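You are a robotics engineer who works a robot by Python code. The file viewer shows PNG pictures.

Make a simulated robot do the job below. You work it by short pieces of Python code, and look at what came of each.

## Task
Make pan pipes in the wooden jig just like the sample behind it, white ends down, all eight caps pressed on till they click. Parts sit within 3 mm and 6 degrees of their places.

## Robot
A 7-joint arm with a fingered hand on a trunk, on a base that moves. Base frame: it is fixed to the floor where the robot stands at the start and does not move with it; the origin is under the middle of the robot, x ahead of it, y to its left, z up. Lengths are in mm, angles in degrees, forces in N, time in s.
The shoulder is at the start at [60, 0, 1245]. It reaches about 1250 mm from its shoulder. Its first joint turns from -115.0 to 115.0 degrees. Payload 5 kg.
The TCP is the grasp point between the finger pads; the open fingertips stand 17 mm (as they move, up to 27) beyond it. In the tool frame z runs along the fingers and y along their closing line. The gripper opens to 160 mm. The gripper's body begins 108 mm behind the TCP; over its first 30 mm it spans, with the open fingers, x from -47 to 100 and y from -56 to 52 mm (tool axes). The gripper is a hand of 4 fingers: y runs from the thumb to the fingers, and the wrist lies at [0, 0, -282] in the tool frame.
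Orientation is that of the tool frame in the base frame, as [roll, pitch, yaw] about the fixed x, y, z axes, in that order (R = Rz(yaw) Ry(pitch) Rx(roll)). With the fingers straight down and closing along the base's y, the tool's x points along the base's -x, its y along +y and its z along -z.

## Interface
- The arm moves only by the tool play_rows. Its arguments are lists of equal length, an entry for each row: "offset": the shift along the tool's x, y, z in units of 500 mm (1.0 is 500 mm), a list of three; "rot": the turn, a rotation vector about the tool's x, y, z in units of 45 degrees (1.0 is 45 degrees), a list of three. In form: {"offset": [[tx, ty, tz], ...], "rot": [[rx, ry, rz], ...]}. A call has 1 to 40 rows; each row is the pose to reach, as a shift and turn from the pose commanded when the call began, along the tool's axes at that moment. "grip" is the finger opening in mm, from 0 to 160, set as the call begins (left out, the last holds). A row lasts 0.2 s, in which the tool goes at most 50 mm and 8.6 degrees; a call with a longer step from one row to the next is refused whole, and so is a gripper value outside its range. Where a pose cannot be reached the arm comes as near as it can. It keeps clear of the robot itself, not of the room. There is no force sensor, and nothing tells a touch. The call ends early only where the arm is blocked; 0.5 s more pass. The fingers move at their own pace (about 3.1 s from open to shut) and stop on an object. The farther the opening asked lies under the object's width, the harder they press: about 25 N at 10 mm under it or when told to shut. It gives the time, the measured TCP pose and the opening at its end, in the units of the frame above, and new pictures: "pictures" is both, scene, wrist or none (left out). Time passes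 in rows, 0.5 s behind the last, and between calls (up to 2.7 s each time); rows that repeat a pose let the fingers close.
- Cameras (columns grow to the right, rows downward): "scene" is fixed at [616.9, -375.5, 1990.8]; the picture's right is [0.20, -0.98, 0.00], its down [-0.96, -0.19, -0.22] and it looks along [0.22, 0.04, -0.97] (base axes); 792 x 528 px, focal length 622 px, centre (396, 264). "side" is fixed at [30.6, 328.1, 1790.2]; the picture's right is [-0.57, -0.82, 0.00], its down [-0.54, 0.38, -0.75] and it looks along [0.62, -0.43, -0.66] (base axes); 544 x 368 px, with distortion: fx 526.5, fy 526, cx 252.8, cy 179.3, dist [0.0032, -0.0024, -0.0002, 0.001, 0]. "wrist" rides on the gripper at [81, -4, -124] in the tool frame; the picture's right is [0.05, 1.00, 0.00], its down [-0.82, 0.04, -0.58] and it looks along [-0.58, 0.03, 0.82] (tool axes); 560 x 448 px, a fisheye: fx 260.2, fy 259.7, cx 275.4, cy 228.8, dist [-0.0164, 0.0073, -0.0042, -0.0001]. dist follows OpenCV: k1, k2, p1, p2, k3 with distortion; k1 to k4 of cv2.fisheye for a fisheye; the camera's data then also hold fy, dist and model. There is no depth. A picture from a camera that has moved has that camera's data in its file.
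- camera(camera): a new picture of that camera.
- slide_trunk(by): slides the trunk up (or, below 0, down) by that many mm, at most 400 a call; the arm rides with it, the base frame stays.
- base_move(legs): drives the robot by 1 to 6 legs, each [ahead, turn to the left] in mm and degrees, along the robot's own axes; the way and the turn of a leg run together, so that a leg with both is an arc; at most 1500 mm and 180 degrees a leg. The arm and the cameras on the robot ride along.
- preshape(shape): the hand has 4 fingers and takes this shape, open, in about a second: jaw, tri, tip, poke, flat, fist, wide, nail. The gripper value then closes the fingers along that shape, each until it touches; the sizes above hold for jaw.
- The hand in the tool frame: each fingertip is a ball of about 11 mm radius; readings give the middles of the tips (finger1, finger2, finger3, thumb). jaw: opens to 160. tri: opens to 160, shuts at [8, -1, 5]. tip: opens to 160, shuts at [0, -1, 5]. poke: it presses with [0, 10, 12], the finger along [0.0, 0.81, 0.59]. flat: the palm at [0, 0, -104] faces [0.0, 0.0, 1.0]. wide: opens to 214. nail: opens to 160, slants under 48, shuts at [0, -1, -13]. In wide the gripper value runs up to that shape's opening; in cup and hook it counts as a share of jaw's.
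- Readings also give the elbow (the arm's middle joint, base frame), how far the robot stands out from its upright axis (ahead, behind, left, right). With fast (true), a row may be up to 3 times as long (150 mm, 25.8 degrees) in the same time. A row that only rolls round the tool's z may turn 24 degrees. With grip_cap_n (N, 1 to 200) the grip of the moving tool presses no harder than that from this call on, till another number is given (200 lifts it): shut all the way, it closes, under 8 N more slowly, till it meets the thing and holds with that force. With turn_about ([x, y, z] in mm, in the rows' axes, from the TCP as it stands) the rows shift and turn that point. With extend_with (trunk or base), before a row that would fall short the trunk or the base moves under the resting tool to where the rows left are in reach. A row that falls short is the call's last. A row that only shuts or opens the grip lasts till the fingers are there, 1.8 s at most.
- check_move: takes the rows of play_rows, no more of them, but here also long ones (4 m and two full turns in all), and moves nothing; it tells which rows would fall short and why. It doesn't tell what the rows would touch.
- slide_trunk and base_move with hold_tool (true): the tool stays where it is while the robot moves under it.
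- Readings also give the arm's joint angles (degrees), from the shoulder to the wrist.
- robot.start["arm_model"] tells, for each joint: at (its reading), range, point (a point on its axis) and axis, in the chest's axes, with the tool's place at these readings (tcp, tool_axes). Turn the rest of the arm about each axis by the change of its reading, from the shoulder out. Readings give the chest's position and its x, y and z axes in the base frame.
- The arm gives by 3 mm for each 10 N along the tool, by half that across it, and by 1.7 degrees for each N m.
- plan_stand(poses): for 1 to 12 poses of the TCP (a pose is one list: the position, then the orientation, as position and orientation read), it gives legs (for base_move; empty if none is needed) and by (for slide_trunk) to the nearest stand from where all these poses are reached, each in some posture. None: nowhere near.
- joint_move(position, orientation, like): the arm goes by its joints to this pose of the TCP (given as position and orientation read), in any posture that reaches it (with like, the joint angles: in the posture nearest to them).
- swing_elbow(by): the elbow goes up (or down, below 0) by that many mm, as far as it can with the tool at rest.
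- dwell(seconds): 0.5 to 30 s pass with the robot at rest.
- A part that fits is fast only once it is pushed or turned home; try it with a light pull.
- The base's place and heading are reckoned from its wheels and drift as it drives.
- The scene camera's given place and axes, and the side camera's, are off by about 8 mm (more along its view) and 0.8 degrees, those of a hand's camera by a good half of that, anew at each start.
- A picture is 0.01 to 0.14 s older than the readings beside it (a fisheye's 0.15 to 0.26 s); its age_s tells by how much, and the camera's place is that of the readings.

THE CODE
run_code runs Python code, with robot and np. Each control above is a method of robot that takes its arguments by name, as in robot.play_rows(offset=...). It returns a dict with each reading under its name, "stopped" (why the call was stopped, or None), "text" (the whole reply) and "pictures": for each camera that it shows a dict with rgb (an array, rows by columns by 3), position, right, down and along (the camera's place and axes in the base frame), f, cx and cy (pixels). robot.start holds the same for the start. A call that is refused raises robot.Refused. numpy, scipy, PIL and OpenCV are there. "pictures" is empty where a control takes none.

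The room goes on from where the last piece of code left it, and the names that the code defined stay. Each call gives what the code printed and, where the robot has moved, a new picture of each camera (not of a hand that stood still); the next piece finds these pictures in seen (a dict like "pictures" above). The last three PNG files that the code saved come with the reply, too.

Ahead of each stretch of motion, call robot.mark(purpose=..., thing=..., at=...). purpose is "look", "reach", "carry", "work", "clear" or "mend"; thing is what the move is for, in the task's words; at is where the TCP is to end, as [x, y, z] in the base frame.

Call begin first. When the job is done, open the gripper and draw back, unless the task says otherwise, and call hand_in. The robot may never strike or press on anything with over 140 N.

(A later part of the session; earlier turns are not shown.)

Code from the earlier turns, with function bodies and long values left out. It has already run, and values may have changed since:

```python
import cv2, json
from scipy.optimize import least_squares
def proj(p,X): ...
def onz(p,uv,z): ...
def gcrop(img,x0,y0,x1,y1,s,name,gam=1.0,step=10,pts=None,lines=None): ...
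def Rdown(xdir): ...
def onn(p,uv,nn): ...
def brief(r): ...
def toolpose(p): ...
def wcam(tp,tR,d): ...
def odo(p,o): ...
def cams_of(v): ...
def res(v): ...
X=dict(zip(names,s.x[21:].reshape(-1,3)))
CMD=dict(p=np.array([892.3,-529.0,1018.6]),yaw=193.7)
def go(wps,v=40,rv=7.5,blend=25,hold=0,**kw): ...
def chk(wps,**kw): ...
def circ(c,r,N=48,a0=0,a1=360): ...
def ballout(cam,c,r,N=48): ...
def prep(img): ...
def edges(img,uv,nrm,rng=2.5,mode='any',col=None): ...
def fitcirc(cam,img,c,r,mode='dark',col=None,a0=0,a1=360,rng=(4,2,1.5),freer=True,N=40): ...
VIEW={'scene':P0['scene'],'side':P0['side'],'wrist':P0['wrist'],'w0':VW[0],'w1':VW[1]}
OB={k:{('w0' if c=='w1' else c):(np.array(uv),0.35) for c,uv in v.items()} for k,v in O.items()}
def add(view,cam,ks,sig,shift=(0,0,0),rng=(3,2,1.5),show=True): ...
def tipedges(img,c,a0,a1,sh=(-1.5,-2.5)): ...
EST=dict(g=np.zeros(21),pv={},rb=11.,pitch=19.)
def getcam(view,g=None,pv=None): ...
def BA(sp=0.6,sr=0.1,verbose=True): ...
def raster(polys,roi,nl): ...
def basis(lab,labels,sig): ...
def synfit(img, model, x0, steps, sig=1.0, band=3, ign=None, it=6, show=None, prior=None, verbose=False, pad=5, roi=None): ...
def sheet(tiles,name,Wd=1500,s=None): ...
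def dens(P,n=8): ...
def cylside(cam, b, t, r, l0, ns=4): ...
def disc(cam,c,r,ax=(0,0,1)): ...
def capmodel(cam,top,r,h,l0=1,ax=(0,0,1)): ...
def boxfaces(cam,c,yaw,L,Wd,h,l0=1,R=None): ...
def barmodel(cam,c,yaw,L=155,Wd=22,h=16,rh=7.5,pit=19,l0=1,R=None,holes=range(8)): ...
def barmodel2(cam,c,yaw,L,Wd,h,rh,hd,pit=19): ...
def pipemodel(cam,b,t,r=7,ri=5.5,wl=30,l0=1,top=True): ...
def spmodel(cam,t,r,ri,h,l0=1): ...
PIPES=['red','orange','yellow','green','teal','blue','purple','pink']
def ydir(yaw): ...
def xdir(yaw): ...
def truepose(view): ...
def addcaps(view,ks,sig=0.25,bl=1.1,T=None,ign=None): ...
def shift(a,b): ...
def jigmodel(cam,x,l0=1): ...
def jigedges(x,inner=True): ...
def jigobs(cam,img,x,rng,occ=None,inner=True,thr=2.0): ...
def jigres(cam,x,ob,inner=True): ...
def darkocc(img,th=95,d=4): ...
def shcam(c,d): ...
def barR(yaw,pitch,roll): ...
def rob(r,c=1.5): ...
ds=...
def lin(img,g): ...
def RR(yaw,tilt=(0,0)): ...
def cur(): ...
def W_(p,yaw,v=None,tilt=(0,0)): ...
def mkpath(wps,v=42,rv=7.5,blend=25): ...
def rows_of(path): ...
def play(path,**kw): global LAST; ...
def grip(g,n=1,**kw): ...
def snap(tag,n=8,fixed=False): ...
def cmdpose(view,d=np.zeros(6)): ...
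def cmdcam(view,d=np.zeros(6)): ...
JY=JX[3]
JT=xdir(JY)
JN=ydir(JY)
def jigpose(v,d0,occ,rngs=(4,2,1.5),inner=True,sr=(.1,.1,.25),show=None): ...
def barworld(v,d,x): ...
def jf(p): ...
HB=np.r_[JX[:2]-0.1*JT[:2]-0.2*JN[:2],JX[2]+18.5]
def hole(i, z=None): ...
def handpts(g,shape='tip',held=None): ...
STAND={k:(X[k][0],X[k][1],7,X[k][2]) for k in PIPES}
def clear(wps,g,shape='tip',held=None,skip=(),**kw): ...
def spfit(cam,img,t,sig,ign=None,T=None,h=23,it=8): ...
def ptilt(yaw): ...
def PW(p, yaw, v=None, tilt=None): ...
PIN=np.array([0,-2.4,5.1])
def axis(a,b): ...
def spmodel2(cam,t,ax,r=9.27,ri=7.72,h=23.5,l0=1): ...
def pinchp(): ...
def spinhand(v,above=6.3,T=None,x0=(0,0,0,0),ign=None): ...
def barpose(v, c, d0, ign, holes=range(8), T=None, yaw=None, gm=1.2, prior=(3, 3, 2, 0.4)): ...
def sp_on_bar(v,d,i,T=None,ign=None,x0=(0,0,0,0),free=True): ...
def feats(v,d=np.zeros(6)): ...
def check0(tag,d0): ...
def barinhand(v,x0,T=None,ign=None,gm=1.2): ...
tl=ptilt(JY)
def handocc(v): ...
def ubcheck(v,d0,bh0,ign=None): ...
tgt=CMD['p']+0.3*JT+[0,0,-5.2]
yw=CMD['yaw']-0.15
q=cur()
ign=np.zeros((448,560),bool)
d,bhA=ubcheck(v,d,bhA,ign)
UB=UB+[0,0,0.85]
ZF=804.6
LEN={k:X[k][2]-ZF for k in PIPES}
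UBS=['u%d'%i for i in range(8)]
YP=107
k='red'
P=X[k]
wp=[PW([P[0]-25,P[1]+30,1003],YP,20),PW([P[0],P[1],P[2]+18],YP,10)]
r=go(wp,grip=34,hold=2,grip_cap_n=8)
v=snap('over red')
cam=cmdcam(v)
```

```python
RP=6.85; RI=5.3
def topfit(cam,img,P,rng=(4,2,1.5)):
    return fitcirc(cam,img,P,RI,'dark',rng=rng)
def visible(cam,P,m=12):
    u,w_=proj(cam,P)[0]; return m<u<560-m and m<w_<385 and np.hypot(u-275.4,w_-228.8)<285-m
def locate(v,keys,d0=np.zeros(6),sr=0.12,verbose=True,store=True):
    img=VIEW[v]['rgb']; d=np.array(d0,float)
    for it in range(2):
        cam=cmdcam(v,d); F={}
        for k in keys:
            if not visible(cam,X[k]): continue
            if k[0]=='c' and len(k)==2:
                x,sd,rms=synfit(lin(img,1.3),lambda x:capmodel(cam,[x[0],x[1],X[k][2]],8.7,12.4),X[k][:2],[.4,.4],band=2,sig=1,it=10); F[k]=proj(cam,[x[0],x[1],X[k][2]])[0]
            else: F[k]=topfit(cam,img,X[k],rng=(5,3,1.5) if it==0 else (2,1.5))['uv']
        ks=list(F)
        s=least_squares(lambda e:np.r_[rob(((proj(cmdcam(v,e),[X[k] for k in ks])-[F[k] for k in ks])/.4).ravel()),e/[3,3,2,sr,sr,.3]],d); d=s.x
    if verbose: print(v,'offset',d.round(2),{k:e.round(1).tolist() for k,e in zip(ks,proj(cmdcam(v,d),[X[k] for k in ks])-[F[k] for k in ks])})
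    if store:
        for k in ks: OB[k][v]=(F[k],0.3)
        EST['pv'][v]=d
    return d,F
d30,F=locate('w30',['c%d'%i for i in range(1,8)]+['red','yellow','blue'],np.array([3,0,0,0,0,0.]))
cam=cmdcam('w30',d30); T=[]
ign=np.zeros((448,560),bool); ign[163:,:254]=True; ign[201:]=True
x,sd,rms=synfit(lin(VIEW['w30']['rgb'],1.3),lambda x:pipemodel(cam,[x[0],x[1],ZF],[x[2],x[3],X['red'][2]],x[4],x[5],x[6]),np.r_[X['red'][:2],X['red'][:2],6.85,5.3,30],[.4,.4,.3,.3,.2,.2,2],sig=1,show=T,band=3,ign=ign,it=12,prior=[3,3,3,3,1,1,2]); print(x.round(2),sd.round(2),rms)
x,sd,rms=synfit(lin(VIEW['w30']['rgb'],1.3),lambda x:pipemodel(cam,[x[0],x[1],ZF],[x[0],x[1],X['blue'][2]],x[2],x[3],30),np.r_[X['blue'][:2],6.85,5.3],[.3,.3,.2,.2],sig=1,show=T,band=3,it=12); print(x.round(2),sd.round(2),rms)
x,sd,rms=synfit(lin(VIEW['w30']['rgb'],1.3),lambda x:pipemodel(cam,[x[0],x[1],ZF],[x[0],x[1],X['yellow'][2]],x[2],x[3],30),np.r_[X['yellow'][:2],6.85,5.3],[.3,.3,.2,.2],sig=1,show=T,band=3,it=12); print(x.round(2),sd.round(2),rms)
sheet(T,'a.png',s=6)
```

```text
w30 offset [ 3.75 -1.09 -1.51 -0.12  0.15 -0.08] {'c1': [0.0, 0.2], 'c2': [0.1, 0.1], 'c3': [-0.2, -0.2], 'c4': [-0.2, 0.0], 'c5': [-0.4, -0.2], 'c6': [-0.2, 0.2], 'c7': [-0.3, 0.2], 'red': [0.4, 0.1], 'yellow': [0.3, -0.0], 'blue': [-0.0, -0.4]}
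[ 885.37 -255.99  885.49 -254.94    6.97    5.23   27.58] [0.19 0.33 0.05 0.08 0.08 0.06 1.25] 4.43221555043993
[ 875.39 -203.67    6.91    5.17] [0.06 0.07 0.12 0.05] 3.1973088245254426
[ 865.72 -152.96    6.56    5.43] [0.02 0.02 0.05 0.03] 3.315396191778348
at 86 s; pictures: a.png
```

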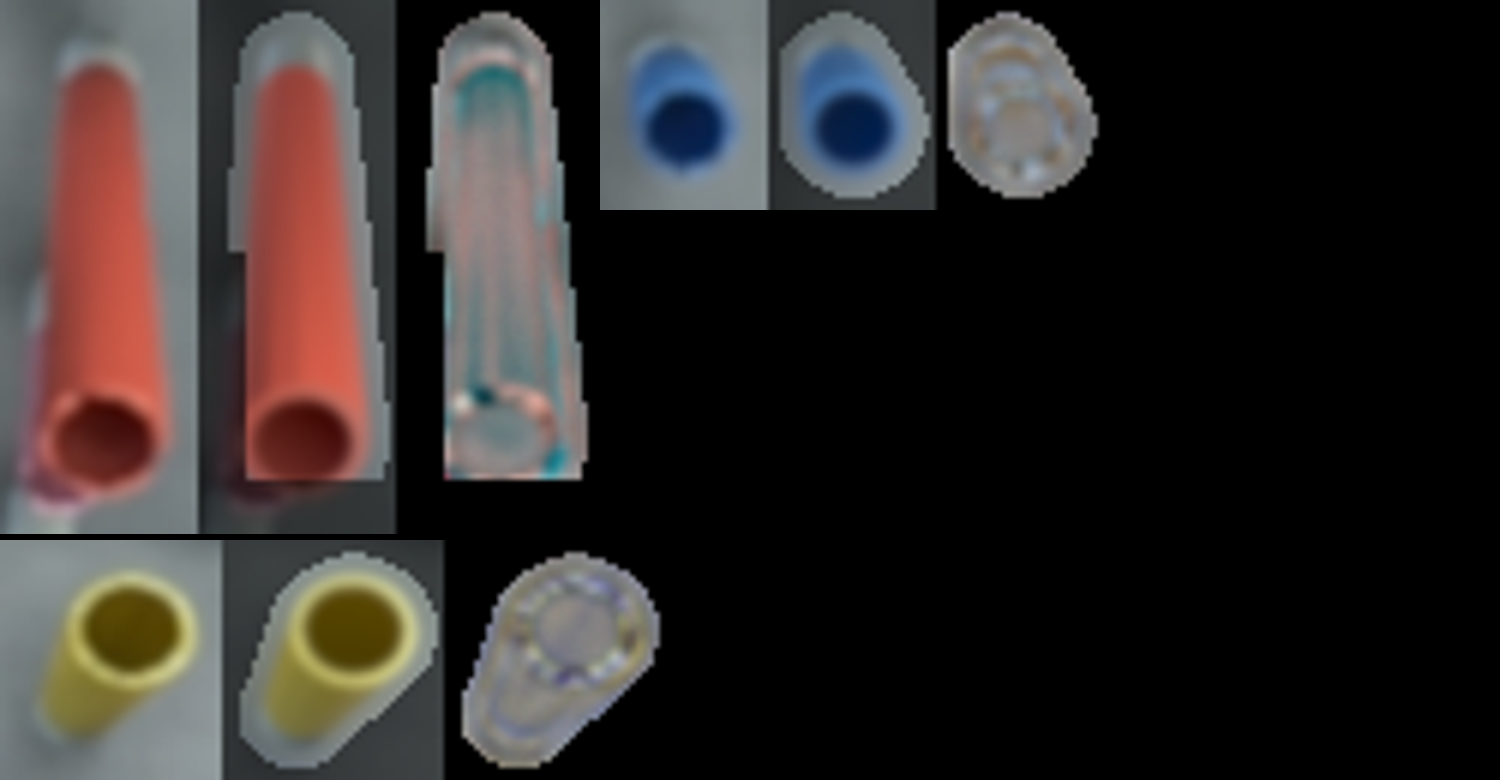

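```python
def standing(): return [k for k in PIPES if k in STAND]
def hidden(cam,k):
    # is feature k hidden by the hand or a standing pipe?
    u,w_=proj(cam,X[k])[0]
    if w_>180 and (u<246 or u>292): return True
    if w_>165 and u>440: return True
    for j in standing():
        if j==k: continue
        s_=np.linspace(0,1,40)[:,None]; A=np.r_[X[j][:2],ZF]+s_*[0,0,X[j][2]-ZF]; dk=X[k]-cam['position']; L=np.linalg.norm(dk); dk/=L
        V=A-cam['position']; al=V@dk; dist=np.linalg.norm(V-np.outer(al,dk),axis=1)
        if np.any((al<L)&(dist<7+(11 if k[0]=='c' and len(k)==2 else 7)*al/L)): return True
    return False
CAPS=['c%d'%i for i in range(1,9)]
def locate_auto(v,d0,extra=(),**kw):
    cam=cmdcam(v,d0); ks=[k for k in CAPS+standing() if k in extra or (visible(cam,X[k]) and not hidden(cam,k) and np.linalg.norm(X[k]-cam['position'])<420)]
    return locate(v,ks,d0,**kw)
def at_pipe(k,d,depth,yaw):
    g=X[k]-[0,0,depth]-d[:3]-0.5*xdir(yaw)
    go([PW(g+[0,0,depth+9],yaw,12),PW(g,yaw,9)],hold=2)
    v=snap('at '+k); d,F=locate_auto(v,d,extra=[k]); cam=cmdcam(v,d); P=onz(cam,F[k],X[k][2])[0]
    e=Rdown(yaw).T@(P-d[:3]-pinchp()); print('pipe top from pinch',e.round(2)); return d,e
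def close_pipe(k,e,yaw):
    if abs(e[0]-0.5)>0.5 or abs(e[1])>0.6:
        q=cur(); q[:3]+=(e[0]-0.5)*xdir(yaw)+e[1]*ydir(yaw); play(np.array([q]))
    r=grip(0,3); print(r['fingertips']); return r
d,e=at_pipe('red',d30,10,YP)
assert np.abs(e[:2]).max()<3
r=close_pipe('red',e,YP); v=snap('grip red',fixed=True)
def pipeinhand(v,k,above,x0=(0,0,0,0),T=None,ign=None,extra=None,d=np.zeros(6),wl=29,prior=None):
    cam=cmdcam(v,d); tp,tR=cmdpose(v,d); pp=tp+tR@PIN; M=Rdown(VIEW[v]['cmd'][1]); L=LEN[k]
    ig=np.zeros((448,560),bool); ig[192:250,:259]=True; ig[195:250,279:]=True
    if ign is not None: ig|=ign
    def ends(x):
        t=pp+M@[x[0],x[1],-above]; b=pp+M@[x[2],x[3],L-above]; return t+(b-t)*L/np.linalg.norm(b-t),t
    def m(x): return (extra or [])+pipemodel(cam,*ends(x),RP,RI,wl)
    uv=proj(cam,np.array(ends(np.array(x0,float)))); roi=(int(uv[:,0].min())-22,int(uv[:,1].min())-16,int(uv[:,0].max())+22,int(uv[:,1].max())+18)
    x,sd,rms=synfit(lin(VIEW[v]['rgb'],1.3),m,x0,[.25,.25,.4,.4],sig=1,show=T,band=3,ign=ig,it=14,roi=roi,prior=prior)
    b,t=ends(x); print(k,'top',x[:2].round(2),'foot',x[2:].round(2),sd.round(2),round(rms,1)); return x,b,t
T=[]; ab=-e[2]; x,b,t=pipeinhand(v,'red',ab,T=T); sheet(T,'a.png',s=7)
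```

```text
t 86.8 cmd [ 884.2 -253.5  965.3  107.     0.9   -3. ] err [-0.5  1.6  0.9] [-0.2 -0.1  0.1] gap 34.8 rows 6 
view w31 at red cam-tcp minus cmd [-0.99  2.22  0.12] rot [-0.25  0.1   0.  ]
w31 offset [ 1.73 -1.68 -1.16 -0.23  0.15  0.02] {'c1': [0.1, 0.5], 'c2': [-0.0, 0.2], 'c3': [-0.2, -0.1], 'c4': [-0.2, 0.1], 'c5': [-0.3, -0.2], 'c6': [-0.3, 0.1], 'c7': [-0.4, 0.3], 'red': [0.4, -0.1], 'orange': [0.2, 0.0], 'yellow': [0.2, -0.1], 'green': [0.1, 0.3], 'blue': [-0.2, -0.5]}
pipe top from pinch [ 0.36  1.87 -9.65]
t 87.3 cmd [ 886.  -253.1  965.3  107.     0.9   -3. ] err [-0.   1.8  1.7] [-0.2 -0.1  0.1] gap 34.8 rows 1 
t 89.7 cmd [ 886.  -253.1  965.3  107.     0.9   -3. ] err [-0.1  1.8  1.7] [-0.2 -0.1  0.1] gap 10.4 rows 3 
[[30.0, 103.5, 0.0], [0.6, 13.4, 5.9], [-30.2, 104.8, 0.1], [0.1, -17.9, 4.0]]
view w32 grip red cam-tcp minus cmd [-0.15  2.15 -0.64] rot [-0.15 -0.    0.05]
red top [ 0.41 -1.57] foot [ 0.39 -0.48] [0.05 0.05 0.18 0.14] 4.9
at 90 s; pictures: scene, wrist, side, a.png
```

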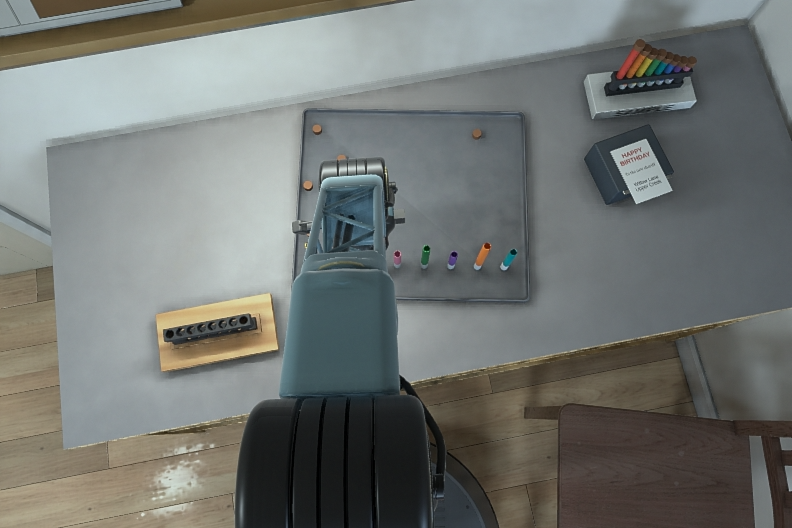

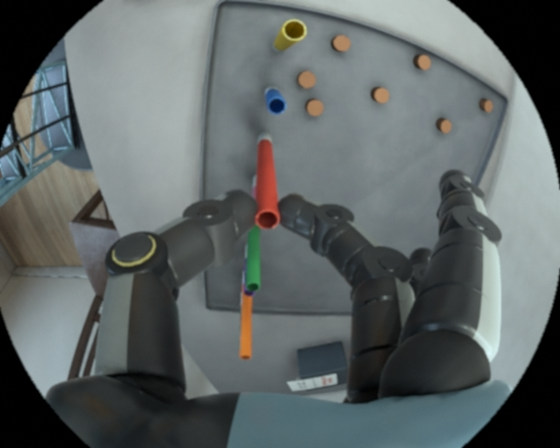

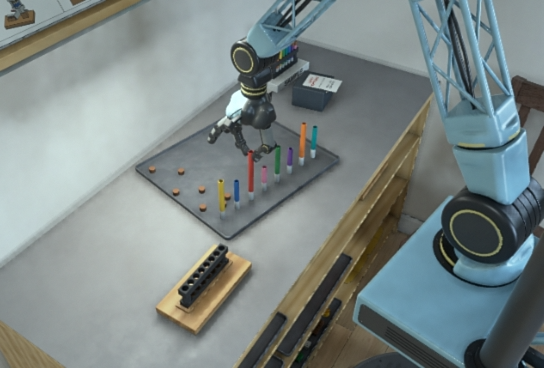

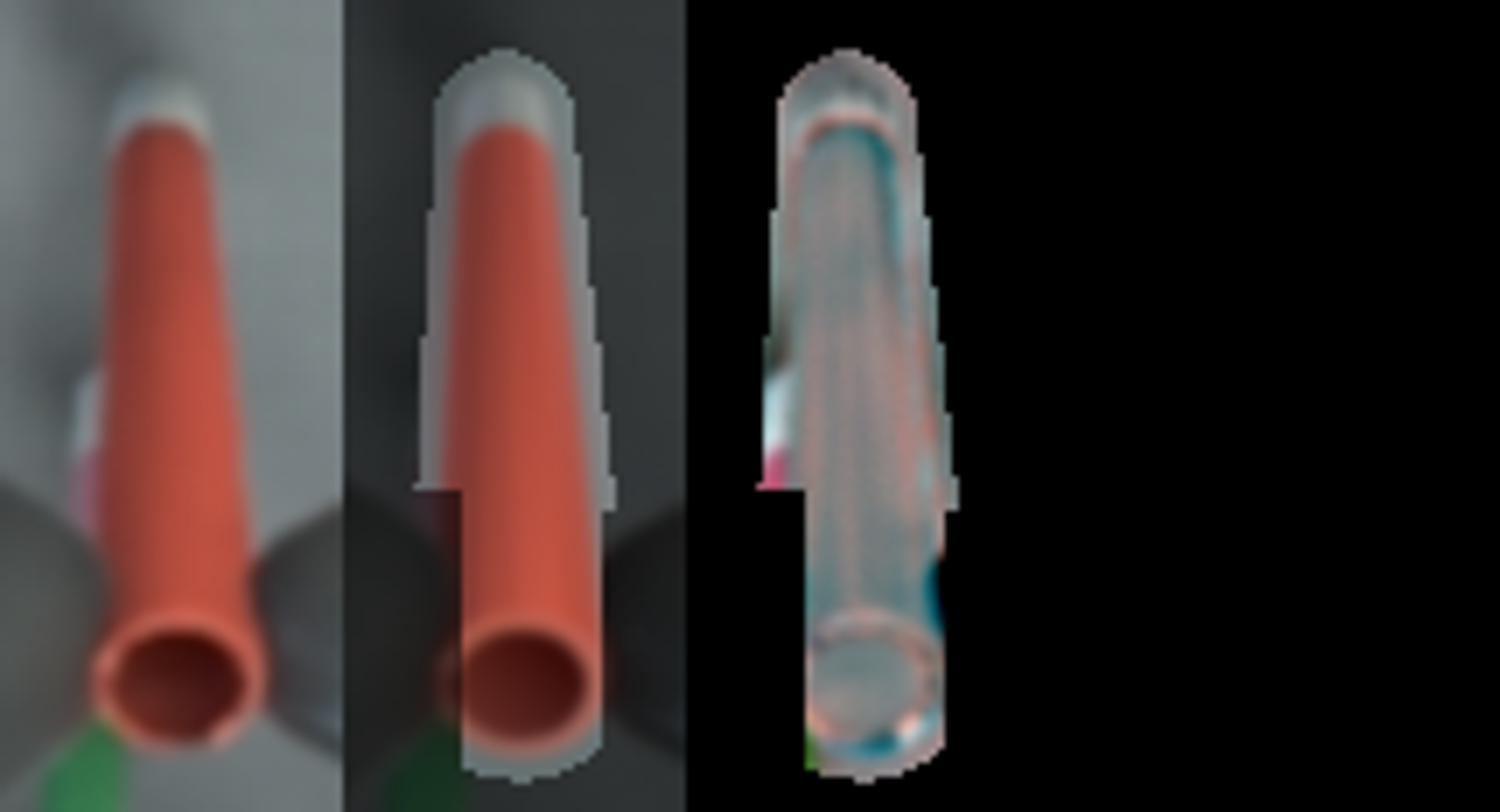

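```python
def carry_pipe(k,i,x,ab,yaw=None,clearz=4):
    yaw=JY if yaw is None else yaw
    STAND.pop(k); L=LEN[k]; p0=pinchp(); y0=CMD['yaw']; dj=np.array([1.2,-0.8,0.0])
    M=Rdown(yaw); hov=hole(i,UB[2]+clearz)-M@[x[2],x[3],L-ab]-dj   # pinch point
    out=-ydir(101)*38; zc=max(hov[2]+22,0); 
    for j in PIPES:
        if j in INJ and PIPES.index(j)>i: zc=max(zc,hov[2]+22)
    side=hov-JN*0+JN*45
    Rp=RR(y0,ptilt(y0)); held=[np.r_[PIN+Rp.T@[0,0,-s_],7] for s_ in np.arange(0,L-ab,6)]
    wp=[PW(p0+[0,0,22],y0,14),PW(p0+out+[0,0,55],y0,30),PW(np.r_[(hov+JN*42-JT*25)[:2],zc],yaw,38),PW(hov+[0,0,18],yaw,20),PW(hov,yaw,8)]
    return wp,held
INJ=[]
wp,held=carry_pipe('red',0,x,ab); xr=x
c=clear(wp,11,held=held,blend=30,skip=UBS); clear(wp[:-1],11,held=held,blend=30)
assert c>10
robot.mark(purpose='carry',thing='red pipe',at=(wp[-1][0][:3]-[0,0,64]).tolist())
r=go(wp,blend=30,hold=2); v=snap('red over hole',fixed=True)
cam=cmdcam(v,np.array([1.2,-0.8,0,0,0,0]))
gcrop(VIEW[v]['rgb'],200,90,340,290,7,'a.png',0.7,lines=[proj(cam,circ(hole(i,UB[2]),7.55)) for i in range(8)])
gcrop(VIEW[v]['side'],150,200,240,320,11,'b.png',0.7); gcrop(VIEW[v]['scene'],110,280,280,380,8,'c.png',0.7)
```

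```text
clearance {'blue': 35, 'pink': 40, 'yellow': 46, 'green': 89}
clearance {'u0': 19, 'u1': 20, 'u7': 26, 'u6': 27}
t 93.6 cmd [ 666.6   62.  1047.9  113.1    1.2   -2.9] err [-0.4  3.1  1.3] [ 0.  -0.1 -0.2] gap 10.3 rows 19 
view w33 red over hole cam-tcp minus cmd [0.31 1.75 0.23] rot [-0.02 -0.07 -0.14]
at 94 s; pictures: scene, wrist, side, a.png, b.png, c.png
```

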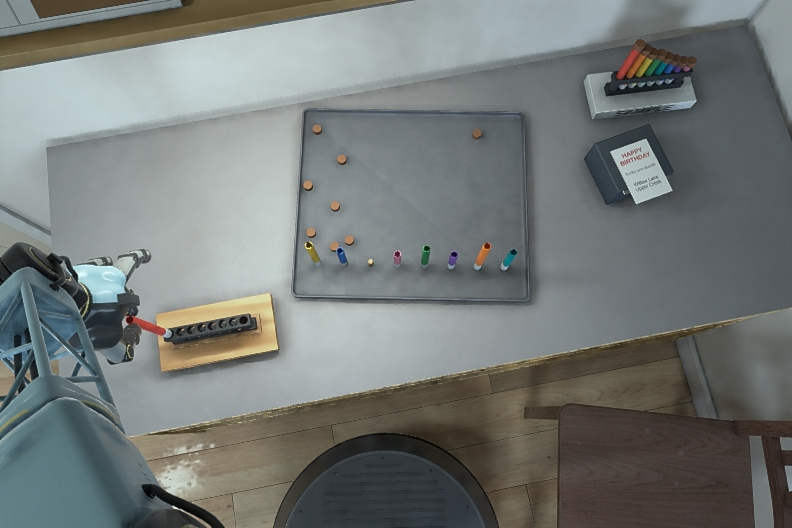

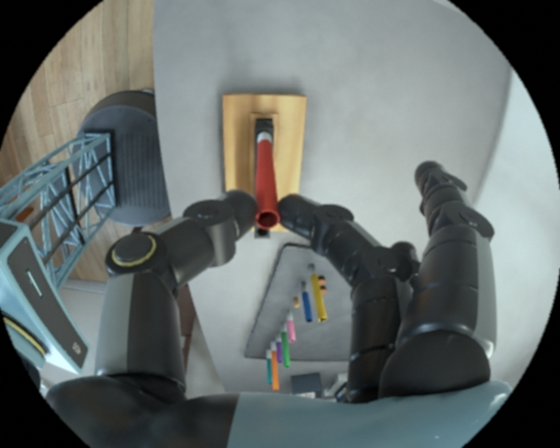

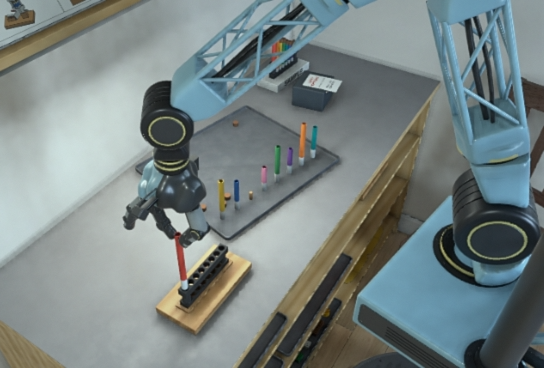

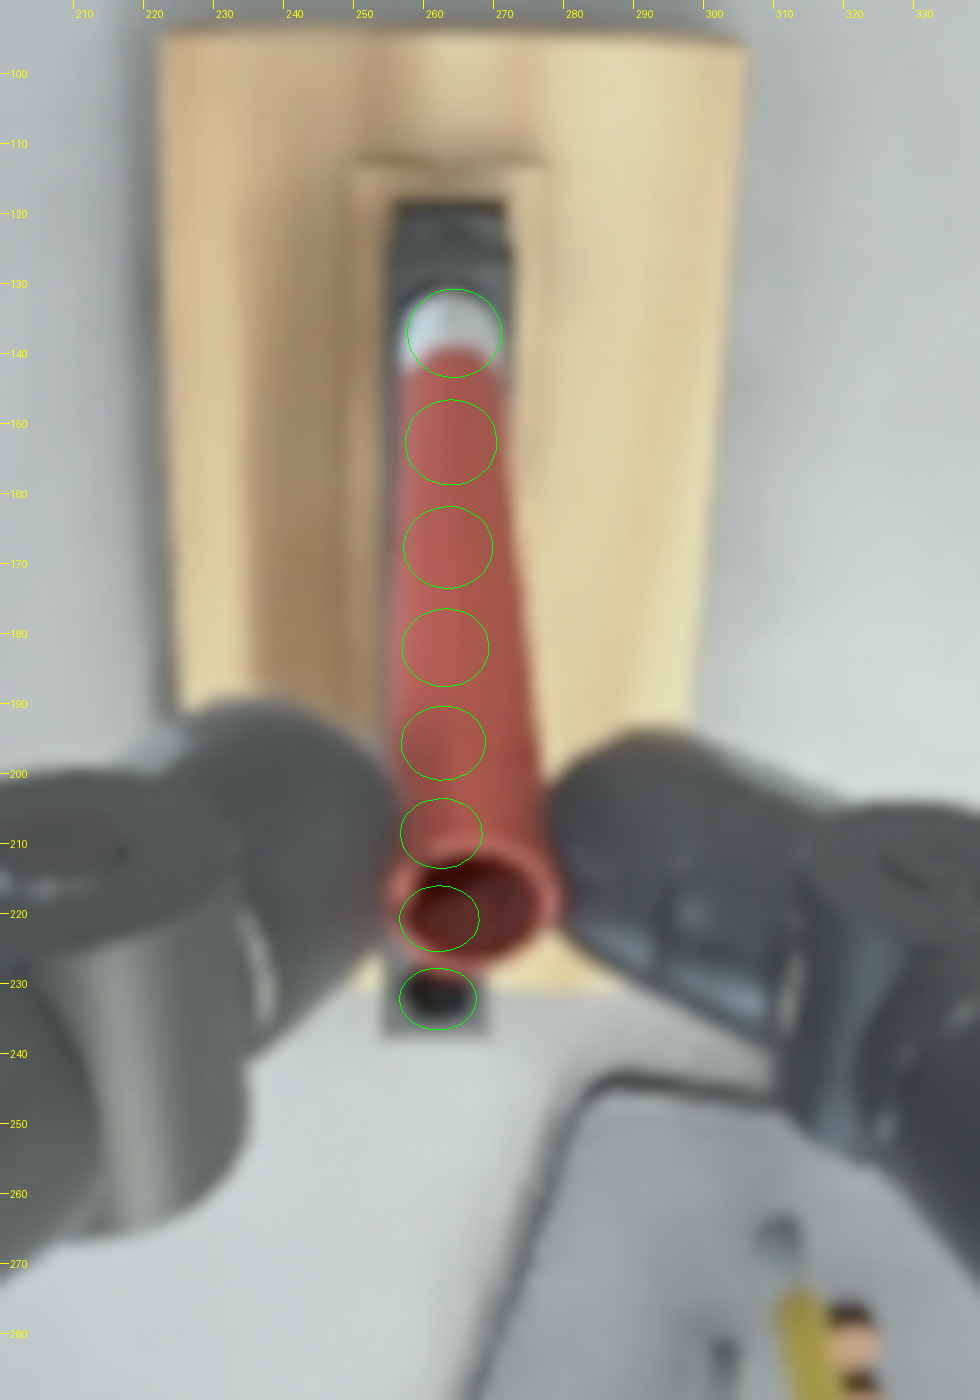

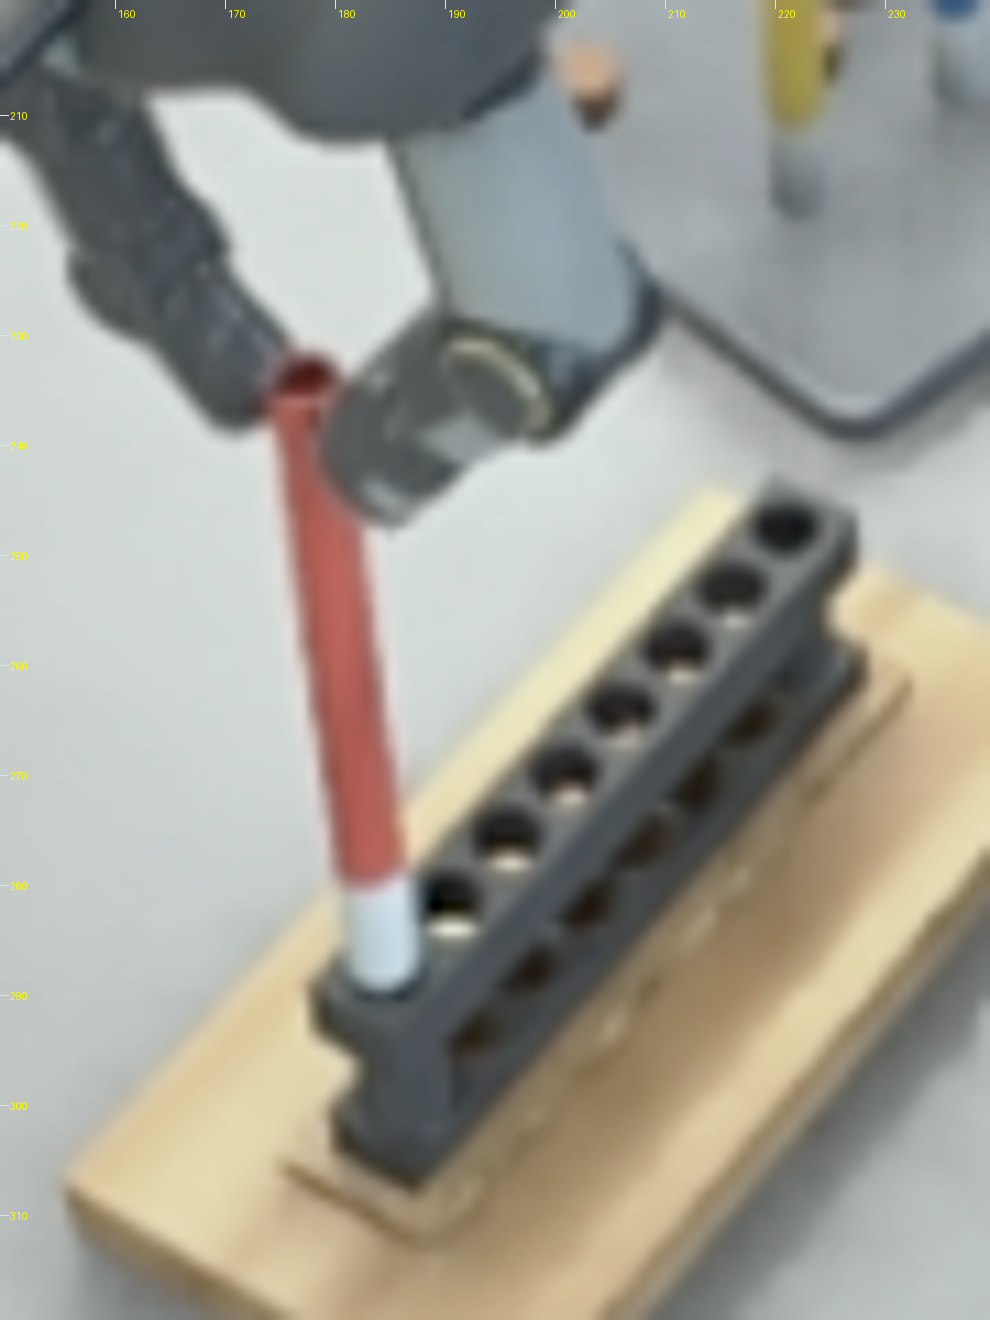

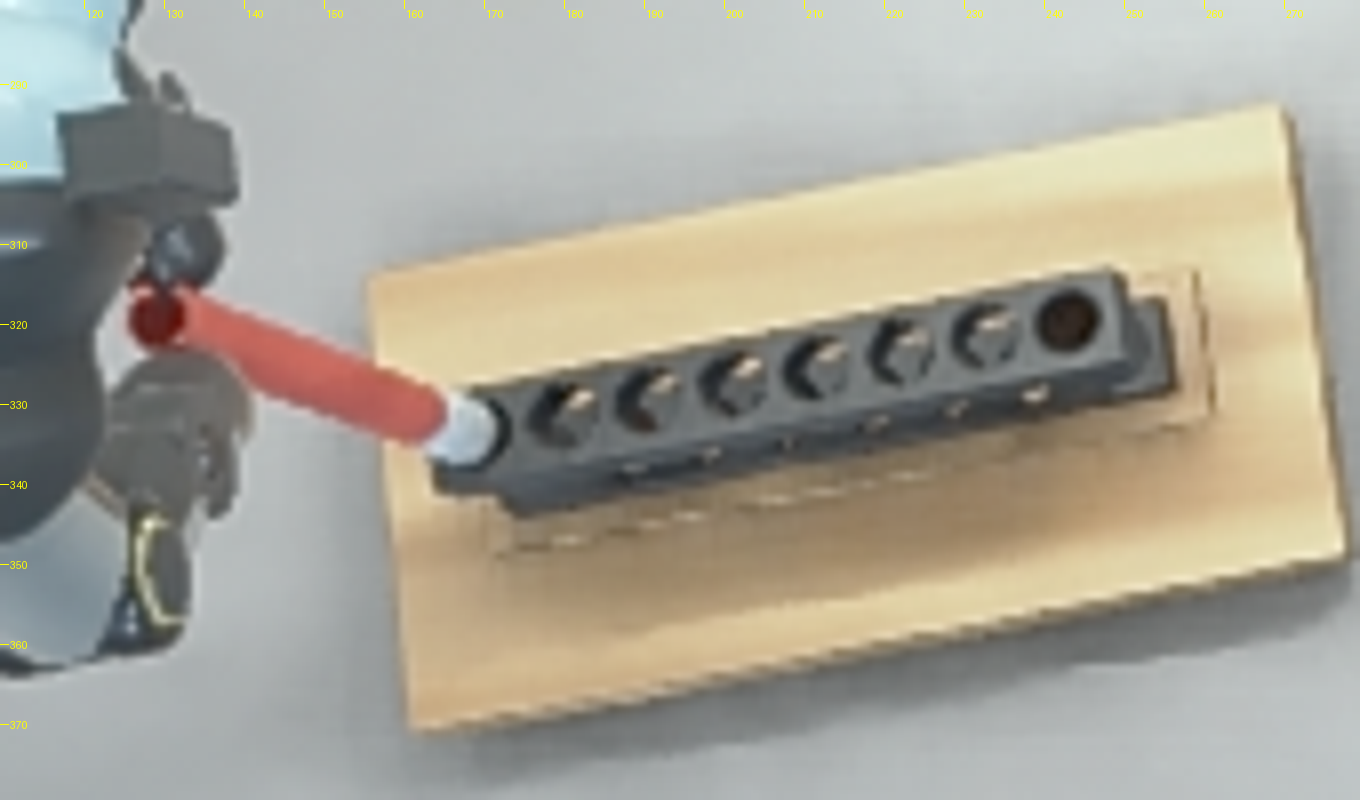

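```python
def framemodel(cam,ub=None,yaw=None):
    ub=UB if ub is None else ub; yaw=JY if yaw is None else yaw
    out=boxfaces(cam,HB,JY,156.6,21.75,11,60)
    for i in range(1,7): out.append((disc(cam,hole(i),7.55),66))
    for i in sorted((0,7),key=lambda i:-np.linalg.norm(hole(i)-cam['position'])): out+=cylside(cam,hole(i),hole(i)+[0,0,24],9.27,68,2)
    return out+barmodel(cam,ub,yaw,156.6,21.75,17.8,7.58,19,l0=20)
PJ={}  # pipes in the jig: name -> (foot, top)
def injig_model(cam,near=None,ref=None):
    out=[]
    for k in sorted(PJ,key=lambda k:-np.linalg.norm((PJ[k][1]-cam['position'])[:2])):
        b,t=PJ[k]; dist=np.linalg.norm((hole(PIPES.index(k))-cam['position'])[:2])
        if ref is not None and (dist<ref)!=near: continue
        ax=(t-b)/np.linalg.norm(t-b); b2=b+ax*(UB[2]-b[2]); l0=80+8*PIPES.index(k)
        out+=cylside(cam,b2,t,RP,l0+2,3)+[(disc(cam,t,RP,ax),l0),(disc(cam,t,RI,ax),l0+1)]
        if k in CAPD: out+=capmodel(cam,t+ax*CAPD[k],8.7,12.4,150+6*PIPES.index(k),ax)
    return out
CAPD={}
def handmask(cam,v,d,shape,gap=None,grow=1.5):
    tp,tR=cmdpose(v,d); gap=VIEW[v]['r']['finger_gap'] if gap is None else gap; H=handpts(gap); m=np.zeros(shape[:2],np.uint8)
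    for h in H:
        c=tp+tR@(h[:3]+[0,-1.5,-1.5])
        if (c-cam['position'])@cam['along']<h[3]+25: continue
        cv2.fillPoly(m,[np.round(proj(cam,ballout(cam,c,h[3]+grow,20))).astype(np.int32)],1)
    return m>0
def shiftcam(cam,s): q=dict(cam); q['cx']=cam['cx']+s[0]; q['cy']=cam['cy']+s[1]; return q
def viewfit(cam,img,b0,t0,sig,ign,T=None,gm=1.6,i=0,pad=(24,14)):
    ax=(t0-b0)/np.linalg.norm(t0-b0); bas=[]
    for P in(b0,t0):
        r_=P-cam['position']; r_/=np.linalg.norm(r_); la=np.cross(r_,ax); la/=np.linalg.norm(la); bas.append((la,np.cross(la,r_)))
    ref=np.linalg.norm((hole(i)-cam['position'])[:2]); mm=np.linalg.norm(b0-cam['position'])/cam['f']
    def ends(x): return b0+x[2]*bas[0][0]+x[3]*bas[0][1],t0+x[4]*bas[1][0]+x[5]*bas[1][1]
    def m(x):
        c=shiftcam(cam,x[:2]); b,t=ends(x)
        return framemodel(c)+injig_model(c,False,ref)+pipemodel(c,b,t,RP,RI,x[6])+injig_model(c,True,ref)
    uv=proj(cam,[b0,t0]+[hole(j,UB[2]) for j in(max(0,i-3),min(7,i+3))]); roi=(max(0,int(uv[:,0].min())-pad[0]),max(0,int(uv[:,1].min())-pad[1]),int(uv[:,0].max())+pad[0],int(uv[:,1].max())+pad[1])
    st=0.3*mm; x,sd,rms=synfit(lin(img,gm),m,[0,0,0,0,0,0,29],[.3,.3,st,st,st*.7,st*.7,1.5],sig=sig,show=T,band=2,ign=ign,it=10,roi=roi,prior=[.7,.7,4,4,4,4,2])
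    b,t=ends(x); return dict(x=x,sd=sd,b=b,t=t,bas=bas,mm=mm,rms=rms)
def pipe3(v,k,i,d,b0,t0,T=None,use=('wrist','side','scene')):
    R={}
    for nm in use:
        if nm=='wrist':
            cam=cmdcam(v,d); img=VIEW[v]['rgb']; ig=np.zeros((448,560),bool); ig[187:250,:259]=True; ig[191:250,277:]=True; sg=1.0
        else:
            cam=shcam(getcam('side'),ds) if nm=='side' else getcam('scene'); img=VIEW[v][nm]; ig=handmask(cam,v,d,img.shape); sg=0.75 if nm=='side' else 0.45
            u=proj(cam,t0)[0]; yy,xx=np.mgrid[:img.shape[0],:img.shape[1]]
        R[nm]=f=viewfit(cam,img,b0,t0,sg,ig,T,i=i); print(nm,f['x'].round(2),f['sd'].round(2),round(f['rms'],1))
    L=np.linalg.norm(t0-b0)
    def res(p):
        r=[(np.linalg.norm(p[3:]-p[:3])-L)/0.3,(p[2]-b0[2])/1.2]
        for nm,f in R.items():
            for j,(P,Q) in enumerate(((p[:3],f['b']),(p[3:],f['t']))):
                r+=[(P-Q)@f['bas'][j][0]/np.hypot(f['sd'][2+2*j],0.1*f['mm']),(P-Q)@f['bas'][j][1]/np.hypot(f['sd'][3+2*j],0.25*f['mm'])]
        return np.array(r)
    s=least_squares(res,np.r_[b0,t0]); b,t=s.x[:3],s.x[3:]; e=b-hole(i,UB[2]); l=t-b; sd=np.sqrt(np.diag(np.linalg.inv(s.jac.T@s.jac)))
    print('FOOT t,n,z',np.round([e@JT,e@JN,e[2]],2),'lean deg t,n',np.degrees([l@JT/L,l@JN/L]).round(2),'sd',sd.round(2),'res',s.fun.round(1)); return b,t
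def jigocc(v,i):
    occ=darkocc(VIEW[v]['rgb'],80,3); occ[:180]=False; cam=cmdcam(v); m=np.zeros((448,560),np.uint8)
    for p_ in boxfaces(cam,UB,JY,160,25,54)+[(proj(cam,ballout(cam,hole(i,z),10)),1) for z in np.arange(UB[2],cmdpose(v)[0][2]+10,5)]+injig_model(cam): cv2.fillPoly(m,[np.round(p_[0]).astype(np.int32)],1)
    return occ|(cv2.dilate(m,np.ones((3,3),np.uint8))>0)
d=jigpose('w33',np.array([1.2,-.8,0,0,0,0]),jigocc('w33',0),rngs=(3,1.5)); print(d.round(2))
x,b,t=pipeinhand('w33','red',ab,xr,d=d,extra=framemodel(cmdcam('w33',d))); e=b-hole(0,UB[2]); print('wrist only',np.round([e@JT,e@JN,e[2]],2))
T=[]; b,t=pipe3('w33','red',0,d,b,t,T); sheet(T,'a.png',s=4)
gcrop(VIEW['w33']['side'],225,170,285,215,16,'b.png',0.8,pts=proj(getcam('side'),[[*X['red'][:2],z] for z in(ZF,ZF+10,ZF+20,ZF+30)]))
```

```text
[ 1.64 -0.24  0.92 -0.    0.   -0.02]
red top [ 0.74 -1.56] foot [ 0.91 -1.34] [0.07 0.05 0.12 0.08] 6.0
wrist only [ 0.87 -0.24  4.92]
wrist [-0.4  -0.87 -0.62  0.74 -0.04  0.36 29.71] [0.06 0.18 0.09 0.25 0.06 0.11 0.52] 4.5
side [ 0.18  0.26 -0.74 -0.47  0.41 -1.32 30.46] [0.04 0.05 0.17 0.28 0.19 0.54 0.52] 6.9
scene [ 0.18 -0.01  0.07  1.32 -0.04 -0.61 28.98] [0.09 0.04 0.14 0.22 0.2  0.36 0.72] 8.4
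FOOT t,n,z [1.19 0.32 5.07] lean deg t,n [-0.29 -0.28] sd [0.15 0.21 0.44 0.15 0.23 0.43] res [-0.5  0.1  0.3 -2.6  0.7 -0.3  0.4  1.1 -0.6  1.9  1.  -1.4  0.7  0.6]
at 94 s; pictures: a.png, b.png
```

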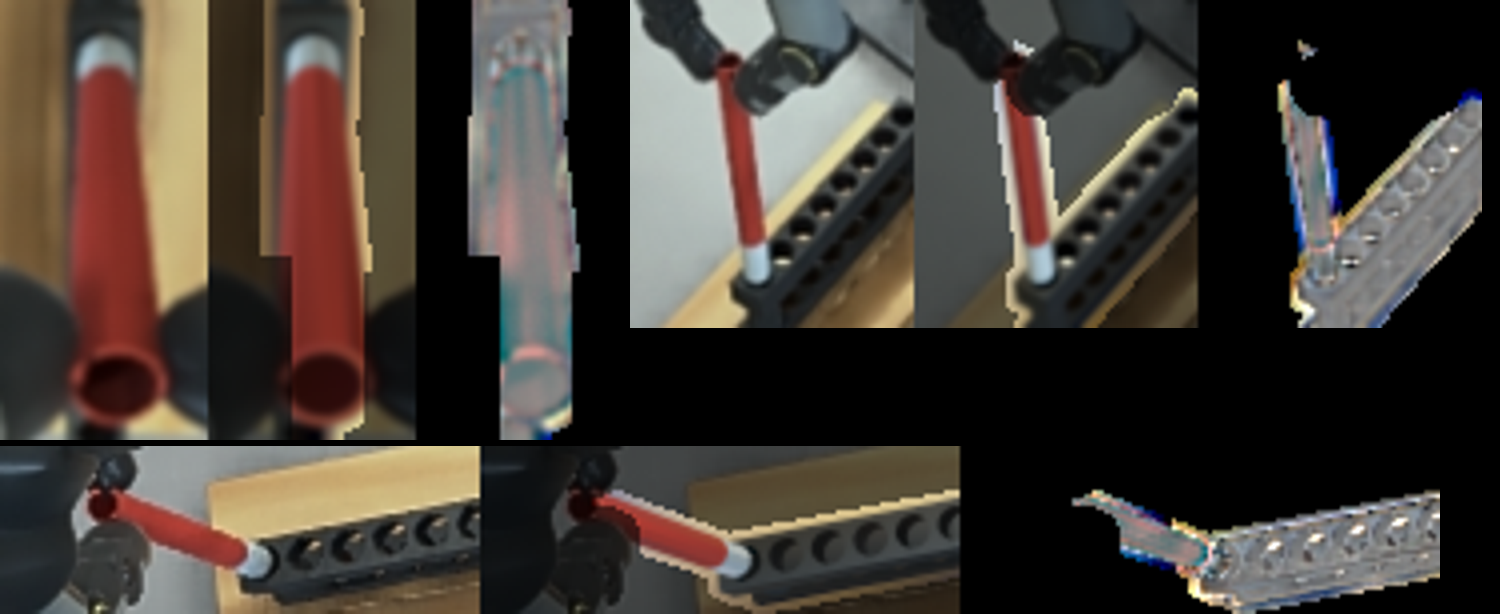

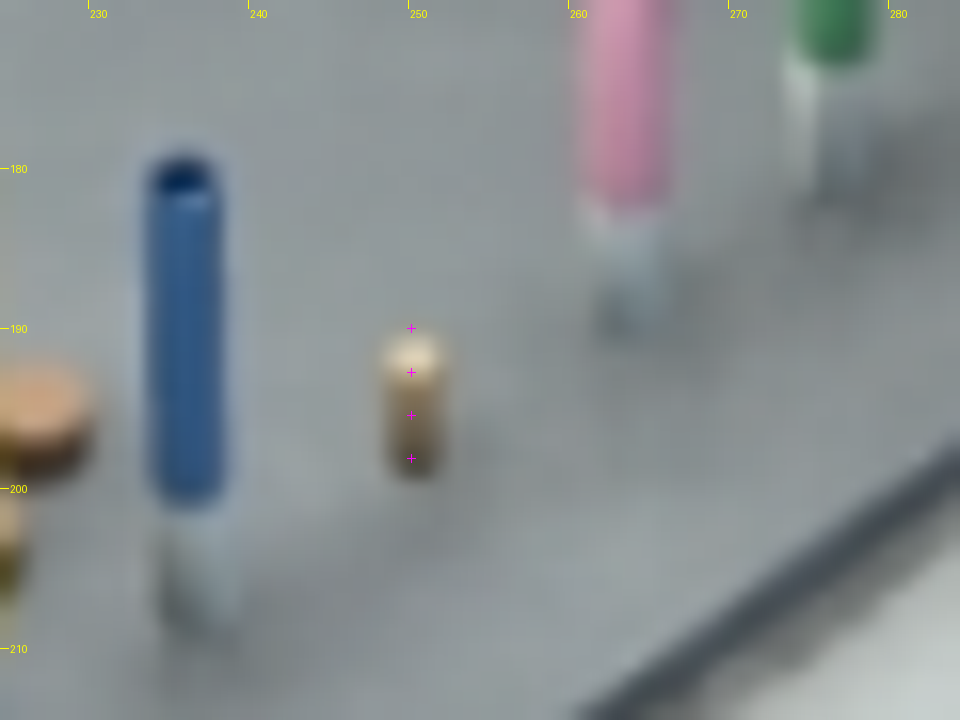

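```python
def rel(steps,hold=2,**kw):
    q0=cur(); P=[]
    for s_ in steps: q=q0.copy(); q[:3]+=s_[0]*JT+s_[1]*JN+[0,0,s_[2]]; P.append(q)
    return play(np.array(P+[P[-1]]*hold),**kw)
def pipestate(k,i,tag,d0,x0,ab,T=None,full=True):
    v=snap(tag,fixed=full); d=jigpose(v,d0,jigocc(v,i),rngs=(3,1.5)); print('view',d.round(2))
    cam=cmdcam(v,d); f=topfit(cam,VIEW[v]['rgb'],cmdpose(v,d)[0]+cmdpose(v,d)[1]@PIN+Rdown(VIEW[v]['cmd'][1])@[x0[0],x0[1],-ab]); print('bore px',f['uv'].round(2),'r',round(f['r'],2))
    return v,d,f['uv']
cam=cmdcam('w33',d); uv0=topfit(cam,VIEW['w33']['rgb'],t)['uv']; print(uv0)
robot.mark(purpose='carry',thing='red pipe',at=(CMD['p']-[0,0,65]).tolist())
rel([(-1.05,-0.1,-1),(-1.05,-0.1,-3.5),(-1.05,-0.1,-6),(-1.05,-0.1,-9)])
v,d,uv=pipestate('red',0,'red started',d,x,ab)
gcrop(VIEW[v]['rgb'],235,100,295,170,14,'a.png',0.7); gcrop(VIEW[v]['side'],165,265,205,310,18,'b.png',0.7); gcrop(VIEW[v]['scene'],145,315,195,350,20,'c.png',0.7)
```

```text
[267.30870752 219.53459587]
t 94.9 cmd [ 667.    61.  1038.9  113.1    1.2   -2.9] err [ 0.1  2.3 -0.1] [ 0.  -0.1 -0.2] gap 10.3 rows 6 
view w34 red started cam-tcp minus cmd [-0.48  2.84 -0.31] rot [-0.01 -0.04 -0.08]
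view [ 1.28 -0.62 -0.35  0.    0.02 -0.08]
bore px [267.34 219.47] r 5.15
at 95 s; pictures: scene, wrist, side, a.png, b.png, c.png
```

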